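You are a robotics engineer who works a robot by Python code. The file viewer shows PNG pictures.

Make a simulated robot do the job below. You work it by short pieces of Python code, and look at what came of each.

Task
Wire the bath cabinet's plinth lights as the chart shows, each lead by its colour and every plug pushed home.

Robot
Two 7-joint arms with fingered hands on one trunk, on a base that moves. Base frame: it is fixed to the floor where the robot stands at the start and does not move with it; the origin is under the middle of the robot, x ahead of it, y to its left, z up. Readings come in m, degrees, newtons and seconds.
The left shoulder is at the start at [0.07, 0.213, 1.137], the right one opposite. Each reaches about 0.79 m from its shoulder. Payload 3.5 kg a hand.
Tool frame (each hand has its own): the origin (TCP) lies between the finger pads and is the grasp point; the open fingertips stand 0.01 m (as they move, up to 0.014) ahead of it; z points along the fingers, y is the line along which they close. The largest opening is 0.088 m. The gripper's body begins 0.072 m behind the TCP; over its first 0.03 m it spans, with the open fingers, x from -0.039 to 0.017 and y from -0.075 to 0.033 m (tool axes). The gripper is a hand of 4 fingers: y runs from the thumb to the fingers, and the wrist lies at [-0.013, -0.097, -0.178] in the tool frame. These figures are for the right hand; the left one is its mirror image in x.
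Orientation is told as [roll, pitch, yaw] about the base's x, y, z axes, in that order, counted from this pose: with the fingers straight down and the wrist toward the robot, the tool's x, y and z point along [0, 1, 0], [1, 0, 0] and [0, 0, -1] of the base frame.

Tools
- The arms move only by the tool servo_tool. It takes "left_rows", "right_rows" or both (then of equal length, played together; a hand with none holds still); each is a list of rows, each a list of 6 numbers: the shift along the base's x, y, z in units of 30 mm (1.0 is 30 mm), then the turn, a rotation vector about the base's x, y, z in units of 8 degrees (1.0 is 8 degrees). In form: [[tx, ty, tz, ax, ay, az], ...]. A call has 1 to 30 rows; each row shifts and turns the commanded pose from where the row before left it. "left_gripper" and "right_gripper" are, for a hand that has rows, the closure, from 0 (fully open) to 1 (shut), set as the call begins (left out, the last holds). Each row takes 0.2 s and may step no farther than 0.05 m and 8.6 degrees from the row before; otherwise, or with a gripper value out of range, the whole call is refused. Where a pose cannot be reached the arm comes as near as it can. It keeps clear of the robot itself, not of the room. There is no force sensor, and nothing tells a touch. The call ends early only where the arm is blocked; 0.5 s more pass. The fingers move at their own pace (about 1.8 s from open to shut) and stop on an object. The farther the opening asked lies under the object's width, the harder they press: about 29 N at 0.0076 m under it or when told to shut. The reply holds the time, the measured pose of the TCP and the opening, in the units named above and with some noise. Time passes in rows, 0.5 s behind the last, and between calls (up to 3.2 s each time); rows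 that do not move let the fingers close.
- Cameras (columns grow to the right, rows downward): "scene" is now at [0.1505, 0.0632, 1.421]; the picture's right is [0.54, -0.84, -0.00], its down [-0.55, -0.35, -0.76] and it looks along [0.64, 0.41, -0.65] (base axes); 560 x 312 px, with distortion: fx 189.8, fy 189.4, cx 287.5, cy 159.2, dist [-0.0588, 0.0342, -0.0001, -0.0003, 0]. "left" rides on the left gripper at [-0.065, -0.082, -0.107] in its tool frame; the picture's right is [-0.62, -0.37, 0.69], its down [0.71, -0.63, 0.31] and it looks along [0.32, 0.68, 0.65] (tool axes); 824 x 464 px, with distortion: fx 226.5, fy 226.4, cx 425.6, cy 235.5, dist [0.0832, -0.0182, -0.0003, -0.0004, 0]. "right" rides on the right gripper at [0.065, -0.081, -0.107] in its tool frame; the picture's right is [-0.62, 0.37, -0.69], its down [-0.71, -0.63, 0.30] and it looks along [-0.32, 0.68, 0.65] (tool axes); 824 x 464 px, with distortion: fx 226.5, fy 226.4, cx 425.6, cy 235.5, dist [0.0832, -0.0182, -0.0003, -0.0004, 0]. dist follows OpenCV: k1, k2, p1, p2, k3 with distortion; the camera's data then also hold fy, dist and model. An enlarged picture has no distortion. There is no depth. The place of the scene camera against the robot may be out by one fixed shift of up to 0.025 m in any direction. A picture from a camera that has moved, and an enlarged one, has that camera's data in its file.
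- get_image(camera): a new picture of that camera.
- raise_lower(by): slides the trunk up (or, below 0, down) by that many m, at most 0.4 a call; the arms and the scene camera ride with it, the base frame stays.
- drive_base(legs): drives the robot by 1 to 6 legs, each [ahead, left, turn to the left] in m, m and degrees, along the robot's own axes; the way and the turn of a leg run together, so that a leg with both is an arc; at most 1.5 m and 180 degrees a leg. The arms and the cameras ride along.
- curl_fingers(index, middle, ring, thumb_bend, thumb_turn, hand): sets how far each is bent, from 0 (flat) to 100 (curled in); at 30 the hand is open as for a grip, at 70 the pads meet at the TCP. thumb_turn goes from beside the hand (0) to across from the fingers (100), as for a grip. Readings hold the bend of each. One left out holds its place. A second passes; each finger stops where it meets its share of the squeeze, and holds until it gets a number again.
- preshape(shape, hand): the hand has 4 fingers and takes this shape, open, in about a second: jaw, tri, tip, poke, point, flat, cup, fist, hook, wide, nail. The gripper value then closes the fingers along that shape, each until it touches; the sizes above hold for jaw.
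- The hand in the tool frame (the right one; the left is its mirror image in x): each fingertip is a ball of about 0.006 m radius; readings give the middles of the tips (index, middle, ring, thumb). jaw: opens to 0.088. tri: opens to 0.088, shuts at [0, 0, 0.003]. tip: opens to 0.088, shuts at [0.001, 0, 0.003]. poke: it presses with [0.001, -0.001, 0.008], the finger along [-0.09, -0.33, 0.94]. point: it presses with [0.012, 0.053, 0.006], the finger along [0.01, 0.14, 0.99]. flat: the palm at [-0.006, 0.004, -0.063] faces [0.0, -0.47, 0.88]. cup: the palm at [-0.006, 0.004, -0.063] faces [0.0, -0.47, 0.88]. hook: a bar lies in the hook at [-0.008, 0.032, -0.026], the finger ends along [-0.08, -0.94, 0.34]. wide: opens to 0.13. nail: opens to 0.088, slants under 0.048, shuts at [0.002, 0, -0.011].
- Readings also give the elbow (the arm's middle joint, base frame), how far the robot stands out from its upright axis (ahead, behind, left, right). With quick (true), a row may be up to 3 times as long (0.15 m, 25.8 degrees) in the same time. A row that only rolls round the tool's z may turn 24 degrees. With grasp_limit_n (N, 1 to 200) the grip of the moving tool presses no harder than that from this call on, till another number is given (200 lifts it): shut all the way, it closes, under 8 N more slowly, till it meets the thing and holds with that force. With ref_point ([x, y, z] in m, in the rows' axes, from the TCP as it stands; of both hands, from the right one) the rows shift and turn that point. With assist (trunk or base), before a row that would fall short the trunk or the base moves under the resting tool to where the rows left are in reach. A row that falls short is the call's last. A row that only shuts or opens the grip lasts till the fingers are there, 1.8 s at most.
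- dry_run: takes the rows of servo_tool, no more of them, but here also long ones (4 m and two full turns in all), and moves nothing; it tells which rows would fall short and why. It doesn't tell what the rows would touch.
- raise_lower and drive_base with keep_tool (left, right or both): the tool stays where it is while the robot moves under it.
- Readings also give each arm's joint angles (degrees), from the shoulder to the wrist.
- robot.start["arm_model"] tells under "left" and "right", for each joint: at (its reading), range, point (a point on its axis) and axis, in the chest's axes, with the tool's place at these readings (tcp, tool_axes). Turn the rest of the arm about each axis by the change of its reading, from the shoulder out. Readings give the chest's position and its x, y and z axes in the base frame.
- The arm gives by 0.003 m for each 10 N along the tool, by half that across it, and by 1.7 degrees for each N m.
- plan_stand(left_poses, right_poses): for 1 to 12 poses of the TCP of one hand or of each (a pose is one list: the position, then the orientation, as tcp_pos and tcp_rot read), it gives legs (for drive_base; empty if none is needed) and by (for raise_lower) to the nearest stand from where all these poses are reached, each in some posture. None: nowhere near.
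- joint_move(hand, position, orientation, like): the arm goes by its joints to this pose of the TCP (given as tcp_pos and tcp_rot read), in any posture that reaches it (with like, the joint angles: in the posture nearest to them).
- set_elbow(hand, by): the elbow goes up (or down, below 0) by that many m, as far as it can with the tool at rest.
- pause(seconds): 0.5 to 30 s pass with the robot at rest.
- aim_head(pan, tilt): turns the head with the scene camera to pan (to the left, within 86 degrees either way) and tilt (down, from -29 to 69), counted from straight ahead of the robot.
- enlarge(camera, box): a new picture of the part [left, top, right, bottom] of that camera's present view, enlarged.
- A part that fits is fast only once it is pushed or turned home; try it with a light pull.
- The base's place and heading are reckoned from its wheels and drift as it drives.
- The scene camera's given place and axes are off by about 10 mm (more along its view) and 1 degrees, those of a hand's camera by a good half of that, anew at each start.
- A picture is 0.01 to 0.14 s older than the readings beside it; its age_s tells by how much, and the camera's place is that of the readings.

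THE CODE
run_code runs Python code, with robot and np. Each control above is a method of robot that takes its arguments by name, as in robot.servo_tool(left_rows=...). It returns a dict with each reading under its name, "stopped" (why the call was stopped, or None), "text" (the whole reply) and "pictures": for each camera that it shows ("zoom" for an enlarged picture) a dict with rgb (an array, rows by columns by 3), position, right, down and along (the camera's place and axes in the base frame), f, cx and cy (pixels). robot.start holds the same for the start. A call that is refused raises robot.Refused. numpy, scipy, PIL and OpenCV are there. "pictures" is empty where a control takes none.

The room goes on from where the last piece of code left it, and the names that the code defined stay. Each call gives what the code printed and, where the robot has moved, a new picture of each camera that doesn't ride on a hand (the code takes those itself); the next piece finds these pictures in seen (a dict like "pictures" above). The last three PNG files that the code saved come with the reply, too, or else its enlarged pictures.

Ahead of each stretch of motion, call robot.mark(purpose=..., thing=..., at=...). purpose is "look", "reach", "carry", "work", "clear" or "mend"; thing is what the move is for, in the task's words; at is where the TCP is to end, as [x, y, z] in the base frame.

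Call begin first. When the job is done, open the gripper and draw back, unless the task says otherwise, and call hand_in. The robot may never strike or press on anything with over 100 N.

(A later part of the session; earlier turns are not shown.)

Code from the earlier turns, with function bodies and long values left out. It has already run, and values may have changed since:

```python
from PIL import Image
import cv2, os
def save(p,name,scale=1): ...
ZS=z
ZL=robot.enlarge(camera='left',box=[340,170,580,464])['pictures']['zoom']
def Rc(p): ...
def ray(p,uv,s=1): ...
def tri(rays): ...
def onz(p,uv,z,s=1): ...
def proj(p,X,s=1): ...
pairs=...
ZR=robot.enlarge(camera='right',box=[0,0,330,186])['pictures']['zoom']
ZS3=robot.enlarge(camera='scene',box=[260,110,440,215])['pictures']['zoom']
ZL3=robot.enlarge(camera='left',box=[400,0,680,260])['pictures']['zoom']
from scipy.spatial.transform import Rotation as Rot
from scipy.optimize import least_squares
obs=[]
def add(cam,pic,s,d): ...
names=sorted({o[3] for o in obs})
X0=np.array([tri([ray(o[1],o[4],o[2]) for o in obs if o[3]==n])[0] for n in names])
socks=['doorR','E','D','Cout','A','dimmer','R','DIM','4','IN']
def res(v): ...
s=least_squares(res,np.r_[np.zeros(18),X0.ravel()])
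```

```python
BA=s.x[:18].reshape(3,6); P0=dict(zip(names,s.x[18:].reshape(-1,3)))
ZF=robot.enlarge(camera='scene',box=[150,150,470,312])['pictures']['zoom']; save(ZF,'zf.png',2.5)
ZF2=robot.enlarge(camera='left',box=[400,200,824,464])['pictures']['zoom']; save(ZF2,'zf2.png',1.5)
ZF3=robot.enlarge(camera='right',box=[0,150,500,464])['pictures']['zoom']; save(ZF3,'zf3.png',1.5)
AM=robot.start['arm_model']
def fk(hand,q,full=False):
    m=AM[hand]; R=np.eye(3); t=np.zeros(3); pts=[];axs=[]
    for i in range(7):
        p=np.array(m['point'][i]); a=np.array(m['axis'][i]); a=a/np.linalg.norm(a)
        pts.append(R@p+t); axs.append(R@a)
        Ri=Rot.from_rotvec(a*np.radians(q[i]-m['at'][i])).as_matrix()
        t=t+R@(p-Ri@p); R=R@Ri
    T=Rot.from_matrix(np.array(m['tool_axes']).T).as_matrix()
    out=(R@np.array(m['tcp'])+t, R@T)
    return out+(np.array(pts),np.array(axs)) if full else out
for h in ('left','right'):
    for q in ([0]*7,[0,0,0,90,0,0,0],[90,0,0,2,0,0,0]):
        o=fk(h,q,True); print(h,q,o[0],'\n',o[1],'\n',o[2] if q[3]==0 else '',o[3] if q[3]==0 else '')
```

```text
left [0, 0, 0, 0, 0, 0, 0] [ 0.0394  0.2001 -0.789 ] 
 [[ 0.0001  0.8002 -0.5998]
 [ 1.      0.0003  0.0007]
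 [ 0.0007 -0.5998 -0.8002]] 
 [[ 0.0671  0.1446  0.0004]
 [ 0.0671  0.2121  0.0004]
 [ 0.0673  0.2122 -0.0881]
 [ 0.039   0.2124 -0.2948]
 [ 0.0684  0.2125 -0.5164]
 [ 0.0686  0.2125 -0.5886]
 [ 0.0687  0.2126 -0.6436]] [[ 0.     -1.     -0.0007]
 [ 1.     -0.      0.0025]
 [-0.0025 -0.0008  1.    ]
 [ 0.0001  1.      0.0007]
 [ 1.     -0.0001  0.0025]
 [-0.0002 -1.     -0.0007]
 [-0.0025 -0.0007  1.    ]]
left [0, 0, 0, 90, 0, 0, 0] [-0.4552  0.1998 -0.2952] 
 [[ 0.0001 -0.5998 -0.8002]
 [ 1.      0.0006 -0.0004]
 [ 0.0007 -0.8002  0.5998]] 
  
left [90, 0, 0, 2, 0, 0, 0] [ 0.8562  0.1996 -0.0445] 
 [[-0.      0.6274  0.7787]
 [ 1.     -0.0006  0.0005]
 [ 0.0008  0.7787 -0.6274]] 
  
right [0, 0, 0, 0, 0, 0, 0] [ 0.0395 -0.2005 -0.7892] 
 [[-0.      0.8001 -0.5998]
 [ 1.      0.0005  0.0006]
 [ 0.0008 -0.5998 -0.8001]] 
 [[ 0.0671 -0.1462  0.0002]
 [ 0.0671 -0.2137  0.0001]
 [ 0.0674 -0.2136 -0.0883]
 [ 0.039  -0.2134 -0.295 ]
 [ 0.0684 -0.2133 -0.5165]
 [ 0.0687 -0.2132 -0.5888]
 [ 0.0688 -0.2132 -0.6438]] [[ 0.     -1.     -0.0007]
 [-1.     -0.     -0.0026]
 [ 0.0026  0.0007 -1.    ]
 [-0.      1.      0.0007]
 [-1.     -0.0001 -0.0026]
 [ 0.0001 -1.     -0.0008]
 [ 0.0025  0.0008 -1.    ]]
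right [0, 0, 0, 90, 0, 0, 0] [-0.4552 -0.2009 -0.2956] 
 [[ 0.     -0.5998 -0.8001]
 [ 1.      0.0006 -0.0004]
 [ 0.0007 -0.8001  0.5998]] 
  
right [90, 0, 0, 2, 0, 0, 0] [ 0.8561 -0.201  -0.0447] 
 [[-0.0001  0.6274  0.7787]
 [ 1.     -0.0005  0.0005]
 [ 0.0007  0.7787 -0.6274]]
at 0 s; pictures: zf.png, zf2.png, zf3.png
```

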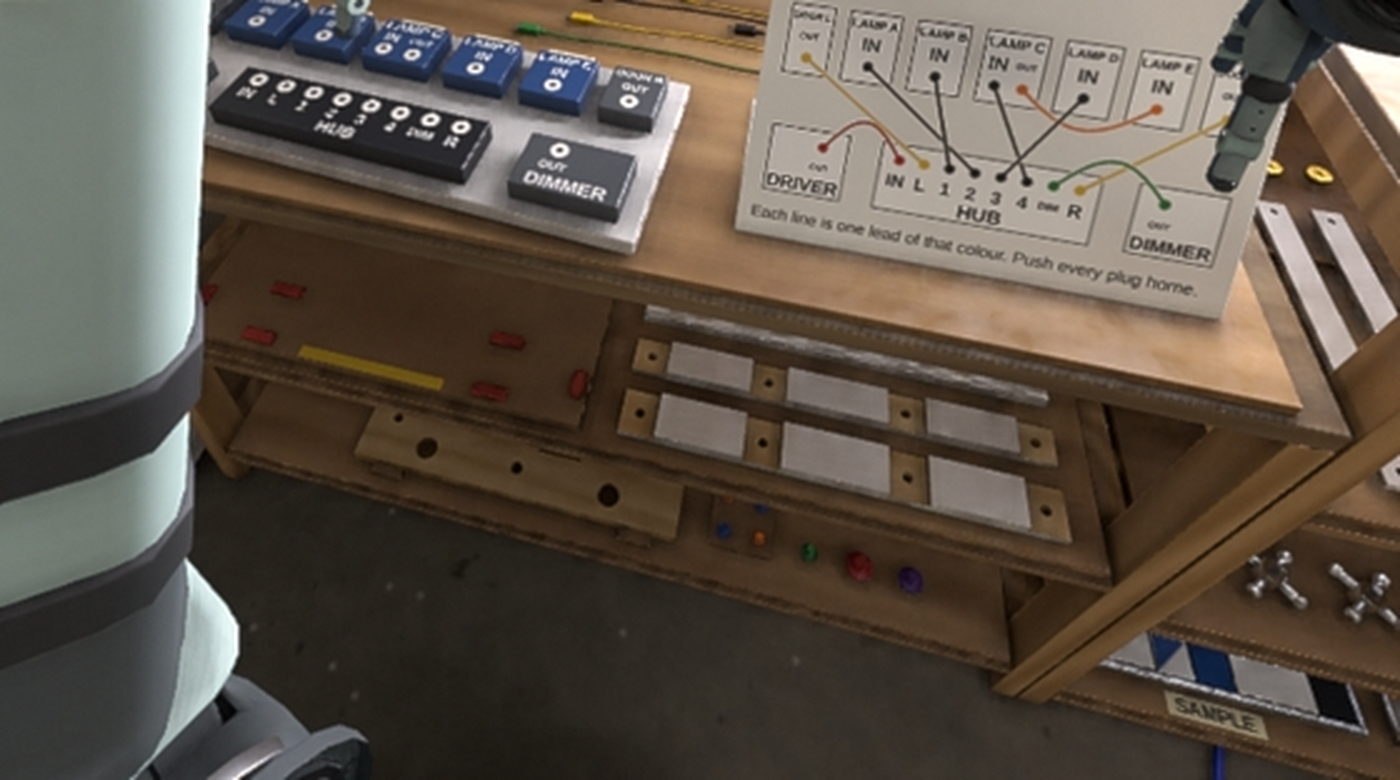

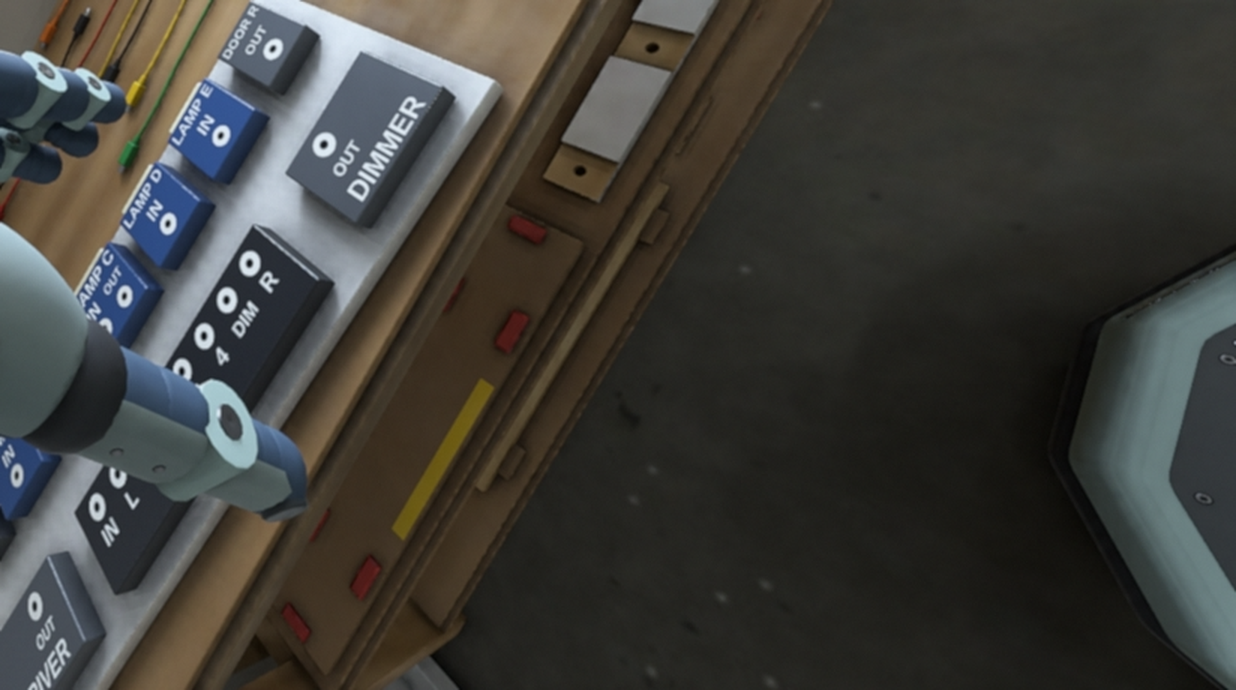

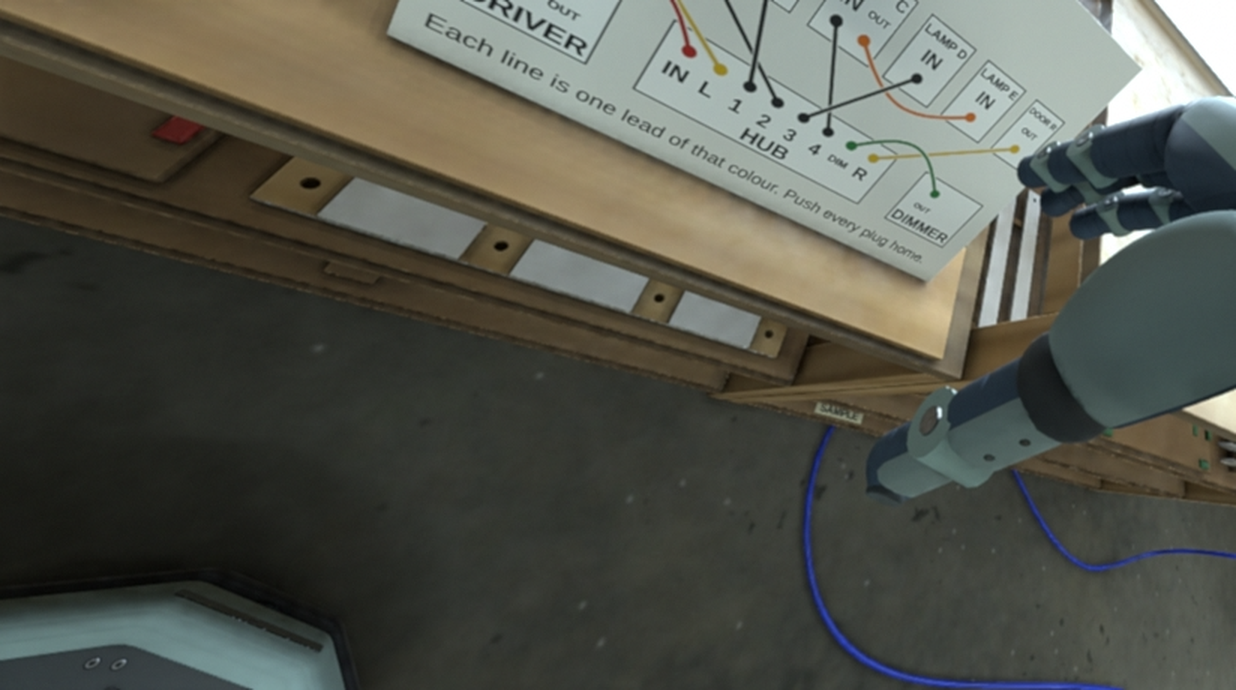

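```python
def corr(p,c):
    q=dict(p); Rr=Rot.from_rotvec(c[3:]); q['position']=np.array(p['position'])+c[:3]
    for k in('right','down','along'): q[k]=Rr.apply(p[k])
    return q
th=np.radians(15.4); U=np.array([np.cos(th),np.sin(th),0]); V=np.array([-np.sin(th),np.cos(th),0])
def uv_(X): return np.array([X@U,X@V,X[2]])
for n in names: print(n,uv_(P0[n]))
zf=corr(ZF,BA[0]); zf2=corr(ZF2,BA[1]); zf3=corr(ZF3,BA[2]); zs=corr(ZS,BA[0])
for n,p,a,z,sc in [('topFR',zf,(1299,409),.818,2.5),('topF',zf,(210,177),.818,2.5),('frameFR',zf,(1349,438),.80,2.5),('legR',zf,(1000,692),0,2.5),('legL',zf,(238,477),0,2.5),('chartBR',zf,(1221,316),.818,2.5),
 ('topFR',zf3,(941,357),.818,1.5),('frameFR',zf3,(961,376),.80,1.5),('legR',zf3,(714,397),0,1.5),('legL',zf2,(463,622),0,1.5),
 ('base',zf2,(1048,455),0.05,1.5),('base',zf2,(1087,322),0.05,1.5),('base',zf2,(1140,620),0.05,1.5),('base',zf3,(222,568),0.05,1.5),('base',zf3,(340,618),0.05,1.5),
 ('backL',zs,(265,12),.818,2),('left',zs,(135,145),.818,2),('back',zs,(1040,95),.818,2),('back',zs,(560,32),.818,2)]:
    X=onz(p,a,z,sc); print(n,X,uv_(X))
print(tri([ray(zf,(1349,438),2.5),ray(zf3,(961,376),1.5)]),tri([ray(zf,(1299,409),2.5),ray(zf3,(941,357),1.5)]))
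print('chart foot',uv_(onz(corr(ZL3,BA[1]),(648,591),.818,2)))
# rectified top view of bench
def topview(p,z,u0,u1,v0,v1,res=0.001,U=U,V=V,O=np.zeros(3)):
    us=np.arange(u1,u0,-res); vs=np.arange(v1,v0,-res)
    G=O+us[:,None,None]*U+vs[None,:,None]*V; G[...,2]=z
    uv=proj(p,G.reshape(-1,3)).reshape(len(us),len(vs),2).astype(np.float32)
    bad=((G-p['position'])@p['along'])<0.01; uv[bad]=-10
    return cv2.remap(p['rgb'],uv[...,0],uv[...,1],cv2.INTER_CUBIC)
Image.fromarray(topview(zs,0.824,0.5,1.25,-0.1,0.9)).save('top.png')
```

```text
4 [0.6515 0.3987 0.858 ]
A [0.7394 0.635  0.8581]
Cout [0.7402 0.4319 0.8581]
D [0.7397 0.3544 0.8582]
DIM [0.6515 0.3647 0.8579]
E [0.7401 0.2645 0.8581]
IN [0.6509 0.5689 0.858 ]
R [0.651  0.3308 0.8581]
bk1 [1.0629 0.2592 0.8243]
bk2 [1.0581 0.1736 0.8243]
bk4 [0.9452 0.0914 0.8243]
boardBR [0.8116 0.1302 0.8333]
boardFR [0.5839 0.1295 0.8326]
c1 [ 0.6987 -0.1275  0.9004]
c2 [ 0.7008 -0.1491  0.9   ]
c3 [ 0.7026 -0.1709  0.8998]
c4 [ 0.7036 -0.1918  0.9005]
cA [ 0.7328 -0.04    0.9687]
cB [ 0.737  -0.097   0.9687]
cBL [0.641  0.0451 0.8185]
cC [ 0.741  -0.1459  0.9687]
cCo [ 0.7416 -0.1681  0.9693]
cDIM [ 0.7051 -0.2131  0.9004]
cDL [0.7289 0.0138 0.9687]
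cDr [ 0.6917 -0.0178  0.899 ]
cIN [ 0.6963 -0.0849  0.8997]
cL [ 0.6976 -0.1062  0.8999]
cR [ 0.7063 -0.2343  0.9007]
cTL [0.7918 0.0561 1.0765]
dimmer [0.6506 0.2242 0.8594]
doorR [0.7392 0.1795 0.8597]
green [0.8641 0.3426 0.8243]
org [1.1236 0.2972 0.8243]
red [1.0394 0.0908 0.8243]
yel [0.9039 0.2881 0.8243]
topFR [ 0.6891 -0.2368  0.818 ] [ 0.6015 -0.4113  0.818 ]
topF [0.3745 0.687  0.818 ] [0.5435 0.5629 0.818 ]
frameFR [ 0.6989 -0.2785  0.8   ] [ 0.5999 -0.4541  0.8   ]
legR [ 0.6961 -0.2649  0.    ] [ 0.6007 -0.4402  0.    ]
legL [0.291  0.9037 0.    ] [0.5206 0.794  0.    ]
chartBR [ 0.7518 -0.18    0.818 ] [ 0.677  -0.3732  0.818 ]
topFR [ 0.6947 -0.2374  0.818 ] [ 0.6067 -0.4134  0.818 ]
frameFR [ 0.7032 -0.281   0.8   ] [ 0.6034 -0.4577  0.8   ]
legR [ 0.6953 -0.2687  0.    ] [ 0.599  -0.4437  0.    ]
legL [0.2909 0.9009 0.    ] [0.5197 0.7913 0.    ]
base [0.1835 0.1902 0.05  ] [0.2274 0.1347 0.05  ]
base [0.2552 0.0607 0.05  ] [ 0.2622 -0.0093  0.05  ]
base [0.0644 0.26   0.05  ] [0.1311 0.2335 0.05  ]
base [0.2497 0.0718 0.05  ] [0.2598 0.0029 0.05  ]
base [ 0.2494 -0.0661  0.05  ] [ 0.2229 -0.1299  0.05  ]
backL [0.8227 1.0753 0.818 ] [1.0787 0.8183 0.818 ]
left [0.6052 0.9853 0.818 ] [0.8452 0.7892 0.818 ]
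back [1.0987 0.3809 0.818 ] [1.1604 0.0755 0.818 ]
back [0.9509 0.8098 0.818 ] [1.1318 0.5282 0.818 ]
(array([ 0.7054, -0.2831,  0.7942]), [0.001469261590639839, 0.0014692615906400932]) (array([ 0.7   , -0.243 ,  0.8068]), [0.0007974891893452608, 0.000797489189345044])
chart foot [0.8284 0.0599 0.818 ]
at 0 s; pictures: top.png
```

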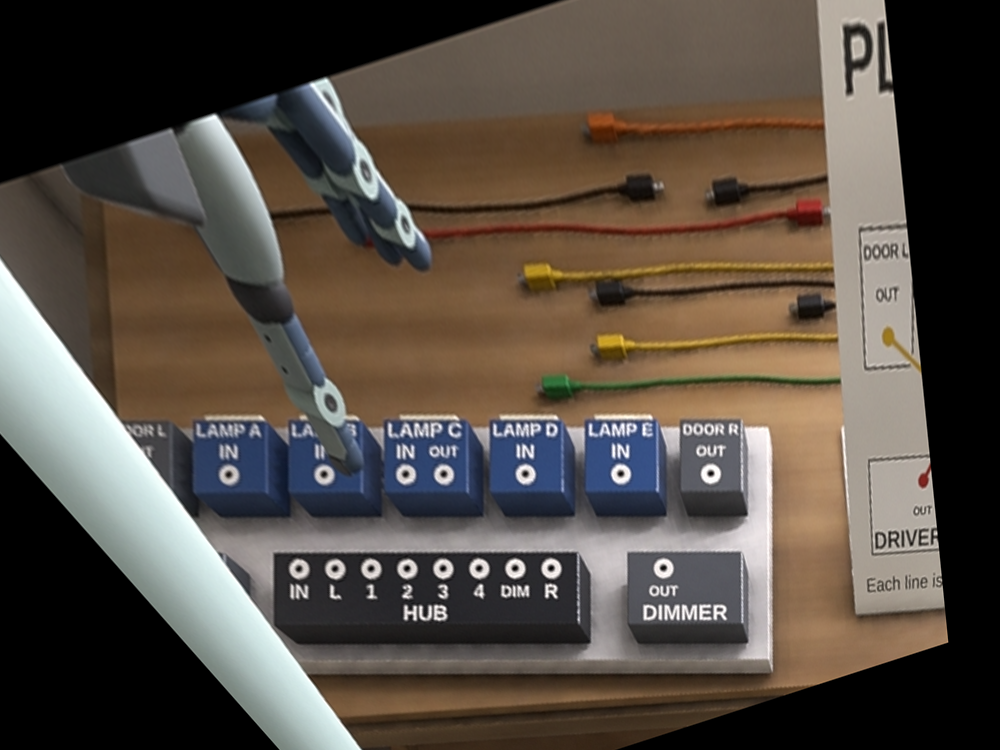

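```python
ZA=robot.enlarge(camera='left',box=[150,290,620,464])['pictures']['zoom']; save(ZA,'za.png',1.5)
ZB=robot.enlarge(camera='scene',box=[150,0,400,160])['pictures']['zoom']; save(ZB,'zb.png',2)
ZC=robot.enlarge(camera='left',box=[480,400,600,464])['pictures']['zoom']; 
Image.fromarray(np.clip(ZC['rgb']*2.0,0,255).astype(np.uint8)).save('zc.png')
```

```text
at 0 s; pictures: za.png, zb.png, zc.png
```

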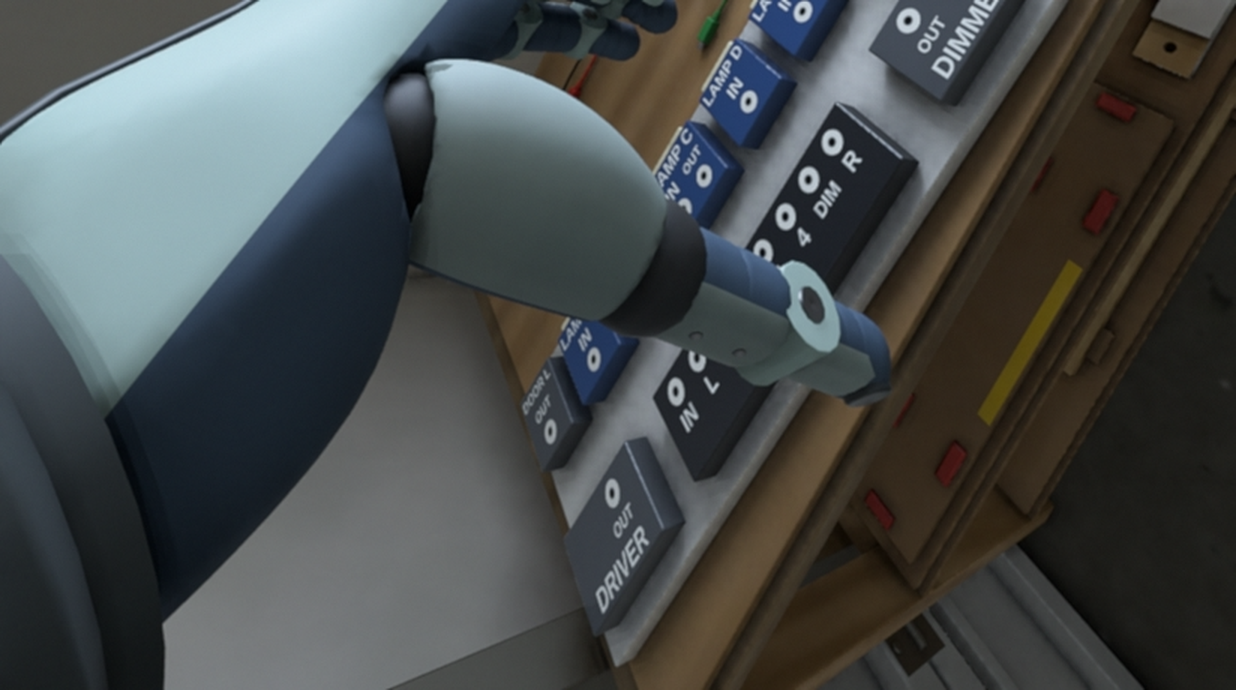

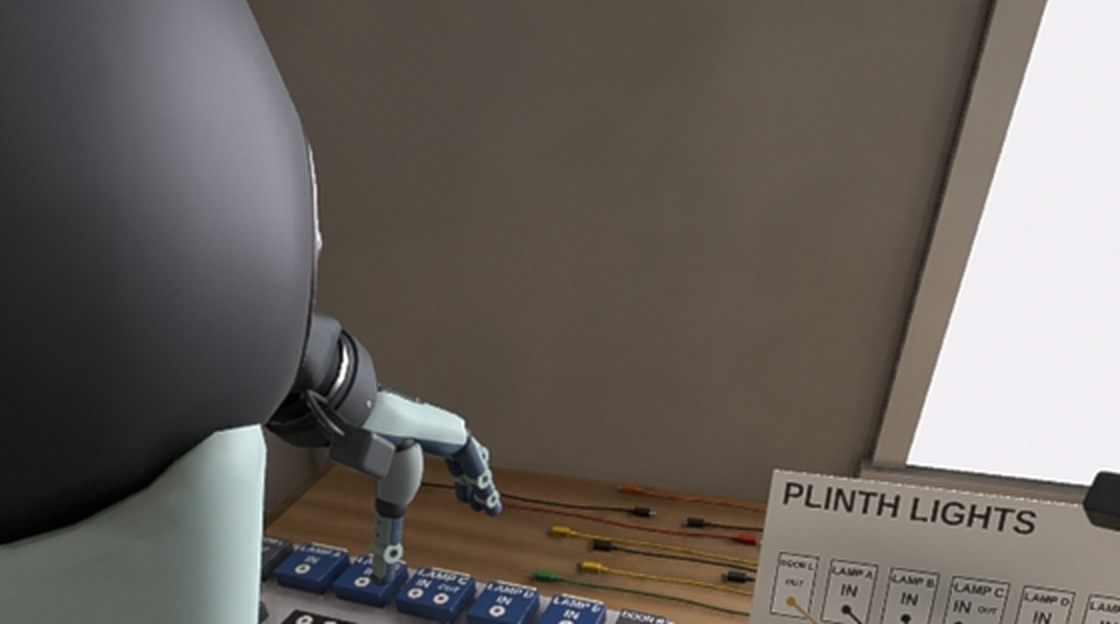

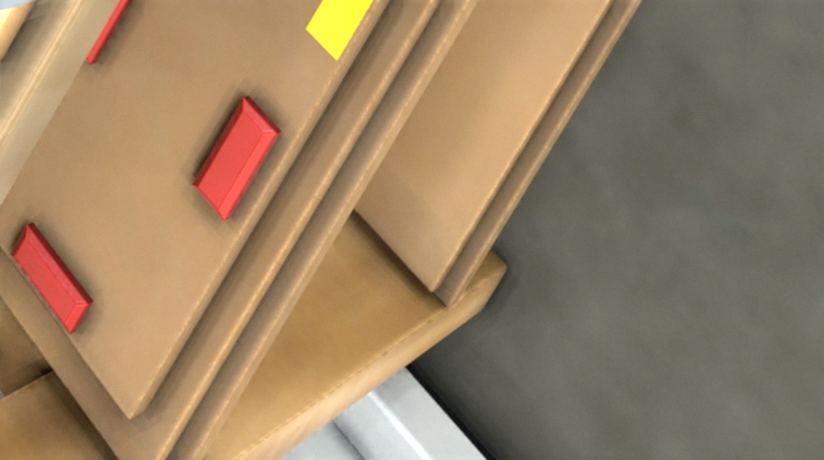

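```python
thb=np.radians(19.1); UB=np.array([np.cos(thb),np.sin(thb),0]); VB=np.array([-np.sin(thb),np.cos(thb),0]); ZV=np.array([0,0,1.])
def ub(X): return np.array([X@UB,X@VB,X[2]])
za=corr(ZA,BA[1])
for a in [(1020,545),(1160,688)]: print('door foot',ub(onz(za,a,0,1.5)))
for a,z in [((478,295),.8),((620,685),.8),((612,490),.858),((550,430),.858)]: print(a,ub(onz(za,a,z,1.5)))
print('red left',ub(onz(za,(573,96),.824,1.5)))
for n in names:
    if n[0]!='c' or n in('cBL','cTL'): print(n,ub(P0[n]))
RDEF=np.array([[0,1,0],[1,0,0],[0,0,-1.]]).T
def R_rpy(rpy): return Rot.from_euler('xyz',rpy,degrees=True).as_matrix()@RDEF
def rpy_R(R): return Rot.from_matrix(R@RDEF.T).as_euler('xyz',degrees=True)
def Rz(d): return Rot.from_euler('z',d,degrees=True).as_matrix()
def ik(hand,p,R,q0,w=0.02,qref=None,iters=60):
    lo,hi=np.array(AM[hand]['range']).T; q=np.clip(np.array(q0,float),lo+1,hi-1)
    for it in range(iters):
        P,Rm,pts,axs=fk(hand,q,True)
        e=np.r_[p-P,0.25*Rot.from_matrix(R@Rm.T).as_rotvec()]
        if np.linalg.norm(e)<2e-4: break
        J=np.r_[np.cross(axs,P-pts).T,0.25*axs.T]
        free=np.ones(7,bool)
        for _ in range(3):
            Jf=J*free; dq=np.degrees(Jf.T@np.linalg.solve(Jf@Jf.T+w*w*np.eye(6),e))
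            hit=((q+dq>hi-1)&(q>hi-1.01))|((q+dq<lo+1)&(q<lo+1.01))
            if not (hit&free).any(): break
            free&=~hit
        m=np.abs(dq).max()
        if m>20: dq*=20/m
        q=np.clip(q+dq,lo+1,hi-1)
    P,Rm,pts,axs=fk(hand,q,True)
    err=np.linalg.norm(np.r_[p-P,0.25*Rot.from_matrix(R@Rm.T).as_rotvec()])
    return q,err,pts
def margin(hand,q):
    lo,hi=np.array(AM[hand]['range']).T; return np.minimum(q-lo,hi-q).min()
rng=np.random.default_rng(0)
def ikall(hand,p,R,n=20):
    lo,hi=np.array(AM[hand]['range']).T; out=[]
    for i in range(n):
        q,e,pts=ik(hand,p,R,rng.uniform(lo,hi))
        if e<1e-3: out.append((margin(hand,q),q,pts[3]))
    return sorted(out,key=lambda o:-o[0])
import time; t=time.time()
for name,p,rpy in [('ins pron',(0.39,0.0,-0.2),(-45,0,0)),('ins sup',(0.39,0,-0.2),(45,0,0)),('pick sup',(0.62,0,-0.24),(40,0,0)),('pick pron',(0.62,0,-0.24),(-40,0,0))]:
    print(name,R_rpy(rpy)[:,2])
    for o in ikall('right',np.array(p),R_rpy(rpy),20)[:6]: print('  ',round(o[0]),o[1].round(),o[2].round(2))
print(time.time()-t)
```

```text
door foot [0.5784 0.8357 0.    ]
door foot [0.3808 0.8203 0.    ]
(478, 295) [1.0694 0.7728 0.8   ]
(620, 685) [0.6366 0.7732 0.8   ]
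(612, 490) [0.6938 0.6298 0.858 ]
(550, 430) [0.7851 0.6703 0.858 ]
red left [1.0486 0.4601 0.824 ]
4 [0.6758 0.3559 0.858 ]
A [0.7789 0.5859 0.8581]
Cout [0.7666 0.3832 0.8581]
D [0.761  0.3059 0.8582]
DIM [0.6736 0.3219 0.8579]
E [0.7556 0.2162 0.8581]
IN [0.6862 0.5257 0.858 ]
R [0.671  0.2881 0.8581]
bk1 [1.0774 0.1901 0.8243]
bk2 [1.0671 0.105  0.8243]
bk4 [0.9491 0.0302 0.8243]
boardBR [0.8183 0.0776 0.8333]
boardFR [0.591  0.0915 0.8326]
cBL [0.6426 0.0036 0.8185]
cTL [0.7937 0.0049 1.0765]
dimmer [0.6637 0.1818 0.8594]
doorR [0.7492 0.1314 0.8597]
green [0.8844 0.2861 0.8243]
org [1.1405 0.2241 0.8243]
red [1.0431 0.0235 0.8243]
yel [0.9206 0.2292 0.8243]
ins pron [ 0.     -0.7071 -0.7071]
ins sup [ 0.      0.7071 -0.7071]
   4 [ 58.  44. 118. 140.  60.  46.  -8.] [ 0.27 -0.4  -0.11]
   4 [136. -19.  -5. 140. -59.  46.   4.] [ 0.28 -0.12  0.18]
   4 [ 59.  44. 117. 140.  59.  46.  -8.] [ 0.27 -0.4  -0.11]
   4 [ 99.  45.  68. 140.  26.  45.  -5.] [ 0.29 -0.4   0.03]
   4 [121.  32.  38. 140.   2.  44.  -2.] [ 0.3  -0.35  0.12]
   1 [ 17.   6. 134. 140. -83.  99. 171.] [ 0.18 -0.23 -0.28]
pick sup [ 0.      0.6428 -0.766 ]
   40 [107.  17.  41.  83.   2.   6.  -3.] [ 0.35 -0.28  0.06]
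   40 [ 71.  28. 107.  80.  39.  19. -44.] [ 0.33 -0.33 -0.08]
   34 [111.  11.  30.  83.  -6.   7.   6.] [ 0.35 -0.26  0.08]
   26 [115.   3.  16.  83. -16.   8.  16.] [ 0.35 -0.22  0.1 ]
   25 [ 63.  25. 122.  79.  46.  24. -53.] [ 0.32 -0.32 -0.11]
   21 [ 60.  24. 126.  78.  48.  26. -56.] [ 0.32 -0.31 -0.12]
pick pron [ 0.     -0.6428 -0.766 ]
   9 [  66.  -14.  114.   46.   -3.   96. -148.] [ 0.33 -0.12 -0.1 ]
   5 [  65.  -16.  111.   42.  -26.   94. -167.] [ 0.32 -0.1  -0.1 ]
   1 [ 79. -22. 116.  23.  52.  82. -98.] [ 0.33 -0.08 -0.04]
   1 [ 79. -22. 116.  23.  52.  82. -98.] [ 0.33 -0.08 -0.04]
   1 [ 79. -22. 116.  23.  52.  82. -98.] [ 0.33 -0.08 -0.04]
   1 [ 79. -22. 116.  23.  52.  82. -98.] [ 0.33 -0.08 -0.04]
2.4459261894226074
at 0 s; pictures: none, as the robot has not moved
```

```python
def Rx(d): return Rot.from_euler('x',d,degrees=True).as_matrix()
def Rpick(hand,b,yaw=0): return Rz(yaw)@Rx(b if hand=='right' else -b)@RDEF
def Rins(hand,a,yaw=0): return Rz(yaw)@Rx(-a if hand=='right' else a)@RDEF
def best(hand,p,R,n=8):
    o=ikall(hand,np.array(p),R,n); return o[0] if o else None
print('insertion right hand a=52; rows: y of socket in chest frame')
for zc in (1.137,1.26):
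  for x in (0.40,0.49):
    for y in (-0.25,-0.1,0.05,0.2,0.33):
        row=[]
        for yaw in (0,20,40,60,80,100):
            o=best('right',(x,y,0.875-zc),Rins('right',52,yaw),6); row.append('--' if o is None else '%2d'%o[0])
        print(zc,x,y,row)
print('pick reach')
for zc in (1.0,1.07,1.137):
    for y in (-0.2,-0.1,0,0.1):
        print(zc,y,[ (x,'--' if (o:=best('right',(x,y,0.825-zc),Rpick('right',38),4)) is None else round(o[0])) for x in (0.66,0.70,0.72,0.74,0.76)])
```

```text
insertion right hand a=52; rows: y of socket in chest frame
1.137 0.4 -0.25 [' 2', ' 2', '--', '--', '--', ' 1']
1.137 0.4 -0.1 ['--', '--', ' 5', ' 1', '--', ' 3']
1.137 0.4 0.05 ['--', '--', '--', '15', '16', ' 7']
1.137 0.4 0.2 ['--', '--', '--', ' 7', ' 6', '20']
1.137 0.4 0.33 ['--', '--', '--', '--', '--', '--']
1.137 0.49 -0.25 [' 1', '12', '14', '14', '15', '15']
1.137 0.49 -0.1 ['--', ' 1', ' 4', '16', '16', '--']
1.137 0.49 0.05 ['--', ' 1', ' 1', ' 9', ' 9', ' 1']
1.137 0.49 0.2 ['--', '--', '--', ' 1', '18', '12']
1.137 0.49 0.33 ['--', '--', '--', '--', '--', '--']
1.26 0.4 -0.25 [' 2', '12', '17', ' 2', ' 2', ' 6']
1.26 0.4 -0.1 ['--', ' 6', '14', '17', ' 6', ' 1']
1.26 0.4 0.05 ['--', ' 1', '12', '21', '22', ' 6']
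1.26 0.4 0.2 ['--', '--', '--', ' 3', '16', '17']
1.26 0.4 0.33 ['--', '--', '--', '--', '--', '--']
1.26 0.49 -0.25 [' 2', '28', '31', ' 1', ' 3', ' 2']
1.26 0.49 -0.1 [' 5', '15', ' 4', '--', '10', '20']
1.26 0.49 0.05 ['--', '12', '12', '29', ' 2', '21']
1.26 0.49 0.2 ['--', '--', '--', ' 1', ' 7', '11']
1.26 0.49 0.33 ['--', '--', '--', '--', '--', '--']
pick reach
1.0 -0.2 [(0.66, 53), (0.7, 35), (0.72, 41), (0.74, 11), (0.76, '--')]
1.0 -0.1 [(0.66, 56), (0.7, 5), (0.72, 39), (0.74, 29), (0.76, '--')]
1.0 0 [(0.66, 26), (0.7, 34), (0.72, 31), (0.74, 18), (0.76, '--')]
1.0 0.1 [(0.66, 26), (0.7, 17), (0.72, 6), (0.74, '--'), (0.76, '--')]
1.07 -0.2 [(0.66, 57), (0.7, 43), (0.72, 29), (0.74, '--'), (0.76, '--')]
1.07 -0.1 [(0.66, 1), (0.7, 31), (0.72, 37), (0.74, 19), (0.76, '--')]
1.07 0 [(0.66, 3), (0.7, 7), (0.72, 23), (0.74, '--'), (0.76, '--')]
1.07 0.1 [(0.66, '--'), (0.7, 3), (0.72, '--'), (0.74, '--'), (0.76, '--')]
1.137 -0.2 [(0.66, 48), (0.7, 12), (0.72, '--'), (0.74, '--'), (0.76, '--')]
1.137 -0.1 [(0.66, 49), (0.7, 28), (0.72, 27), (0.74, '--'), (0.76, '--')]
1.137 0 [(0.66, 41), (0.7, 29), (0.72, 9), (0.74, '--'), (0.76, '--')]
1.137 0.1 [(0.66, 1), (0.7, '--'), (0.72, '--'), (0.74, '--'), (0.76, '--')]
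at 0 s; pictures: none, as the robot has not moved
```

```python
ST={}
def upd(r):
    ST.update({k:v for k,v in r.items() if k not in('pictures',)}); 
    if r.get('stopped'): print('STOPPED',r['stopped'])
    return r
def show(keys=('time','left_tcp_pos','left_tcp_rot','right_tcp_pos','right_tcp_rot','robot x, y, heading','chest position')):
    for k in keys: print(k,ST[k])
robot.mark(purpose='reach',thing='the leads and the board on the bench',at=[0.66,0.52,1.146])
r=upd(robot.drive_base(legs=[[0.185,0.36,19.2]])); print(r['text'])
r=upd(robot.aim_head(pan=0,tilt=46))
```

```text
time: 3.0
left_tcp_pos: [0.3732, 0.875, 1.1524]
left_tcp_rot: [-0.1, 0.1, 20.3]
left_width: 0.0878
left_shape: jaw
left_bend: [30.0, 30.0, 30.0, 30.0, 97.0]
left_fingertips: [[-0.005, 0.0488, 0.0018], [0.0093, 0.0497, 0.0032], [0.0227, 0.0503, 0.0004], [-0.0001, -0.0509, 0.0009]]
left_joint angles: [164.4, -12.8, -64.7, 116.0, -59.7, -25.9, -11.9]
left_elbow: [0.2114, 0.6048, 1.4165]
right_tcp_pos: [0.6663, 0.5331, 1.145]
right_tcp_rot: [-0.1, 0.2, 20.2]
right_width: 0.0878
right_shape: jaw
right_bend: [30.0, 30.0, 30.0, 30.0, 97.0]
right_fingertips: [[0.0047, 0.0489, 0.0028], [-0.0093, 0.0503, 0.0035], [-0.0236, 0.0502, 0.0007], [-0.0006, -0.0499, 0.0005]]
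right_joint angles: [151.4, 3.5, 43.5, 86.2, 46.4, -27.1, -6.9]
right_elbow: [0.4114, 0.271, 1.3863]
trunk travel left (down, up): [-0.7, 0.14]
robot x, y, heading: [0.1192, 0.3857, 20.3]
stands out: [0.624, 0.265, 0.426, 0.279]
chest position: [0.1258, 0.3911, 1.1374]
chest axes: [[0.9379, 0.3469, -0.003], [-0.3469, 0.9379, -0.0016], [0.0023, 0.0025, 1.0]]
head pan, tilt: [32.8, 40.5]
at 4 s; pictures: scene
```

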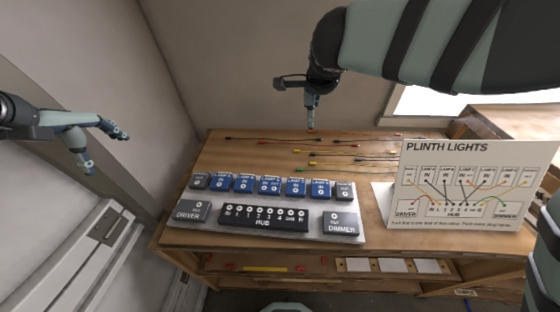

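```python
def zoom(cam,box):
    return robot.enlarge(camera=cam,box=[float(b) for b in box])['pictures']['zoom']
def get(cam): return robot.get_image(camera=cam)['pictures'][cam]
S1=zoom('scene',[160,150,380,250]); save(S1,'a.png',2.5)
S2=zoom('scene',[205,110,425,200]); save(S2,'b.png',2.5)
L1=get('left'); R1=get('right')
Image.fromarray(np.vstack([L1['rgb'],R1['rgb']])).save('c.png')
print(S1['position'],S1['along'])
```

```text
[0.2737 0.4449 1.4104] [ 0.6502  0.2399 -0.7209]
at 4 s; pictures: a.png, b.png, c.png
```

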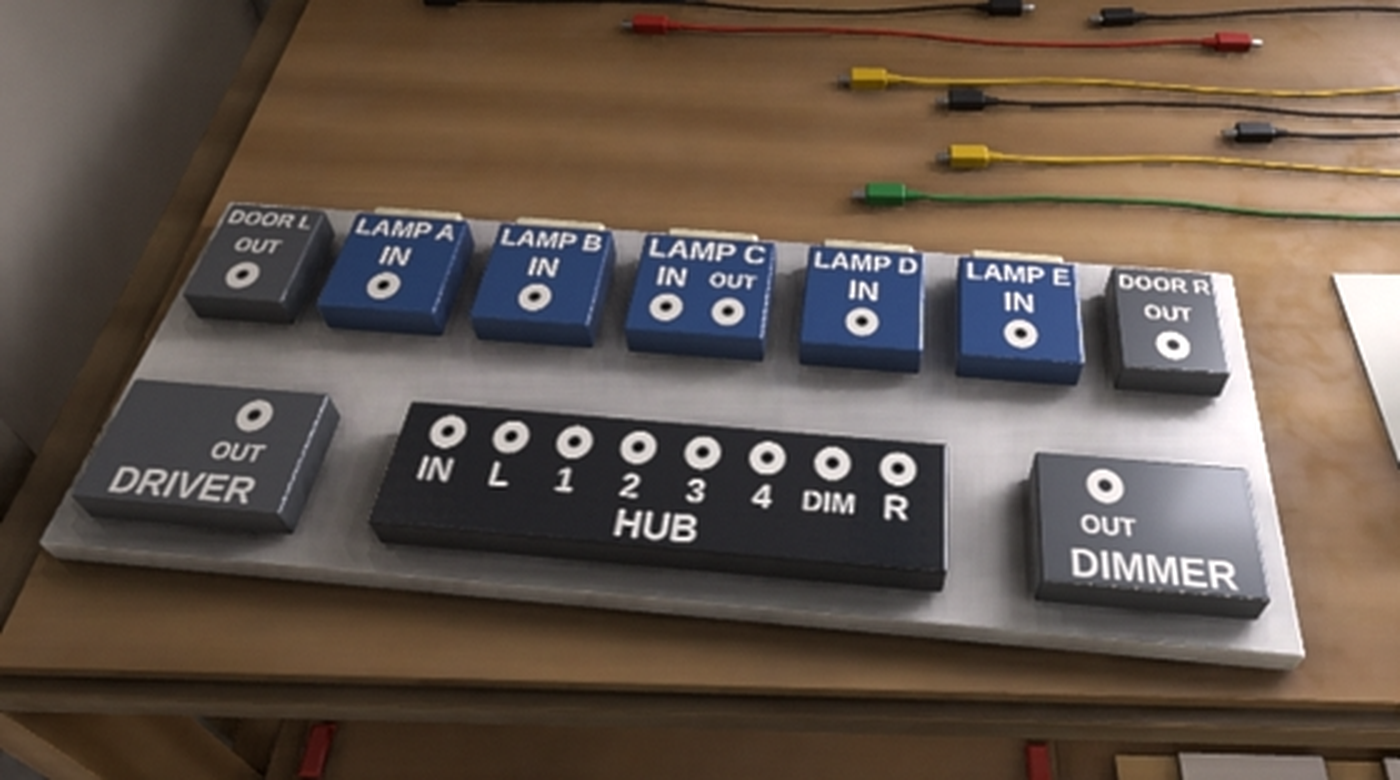

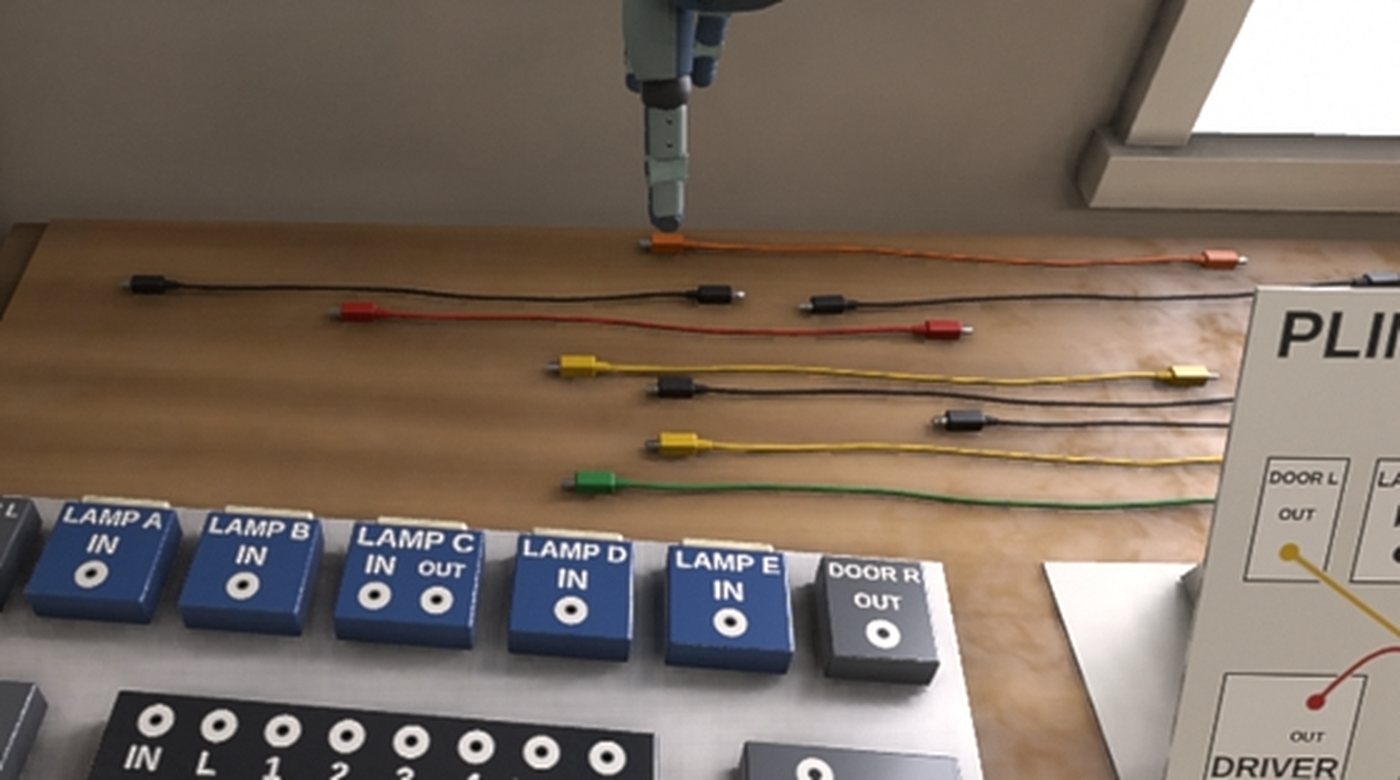

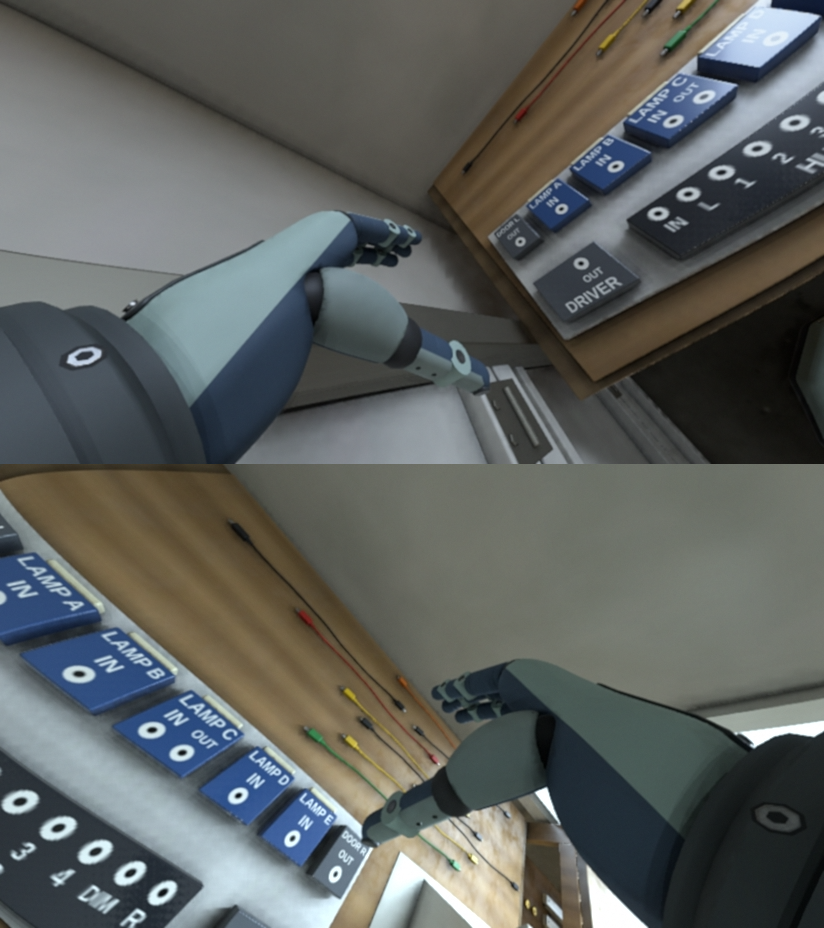

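```python
a=zoom('right',[10,170,148,248]); b=zoom('right',[280,215,418,293]); c=zoom('right',[80,250,280,362]); d=zoom('left',[590,0,728,78])
Image.fromarray(np.vstack([np.hstack([a['rgb'],b['rgb']]),np.hstack([c['rgb'],d['rgb']])])).save('a.png')
e=zoom('right',[340,200,560,450]); save(e,'b.png',1.5)
print(a['f'],b['f'],c['f'],d['f'],a['cx'],a['cy'])
```

```text
1442.7 1341.5 969.1 1412.8 2443.4 385.5
at 4 s; pictures: a.png, b.png
```

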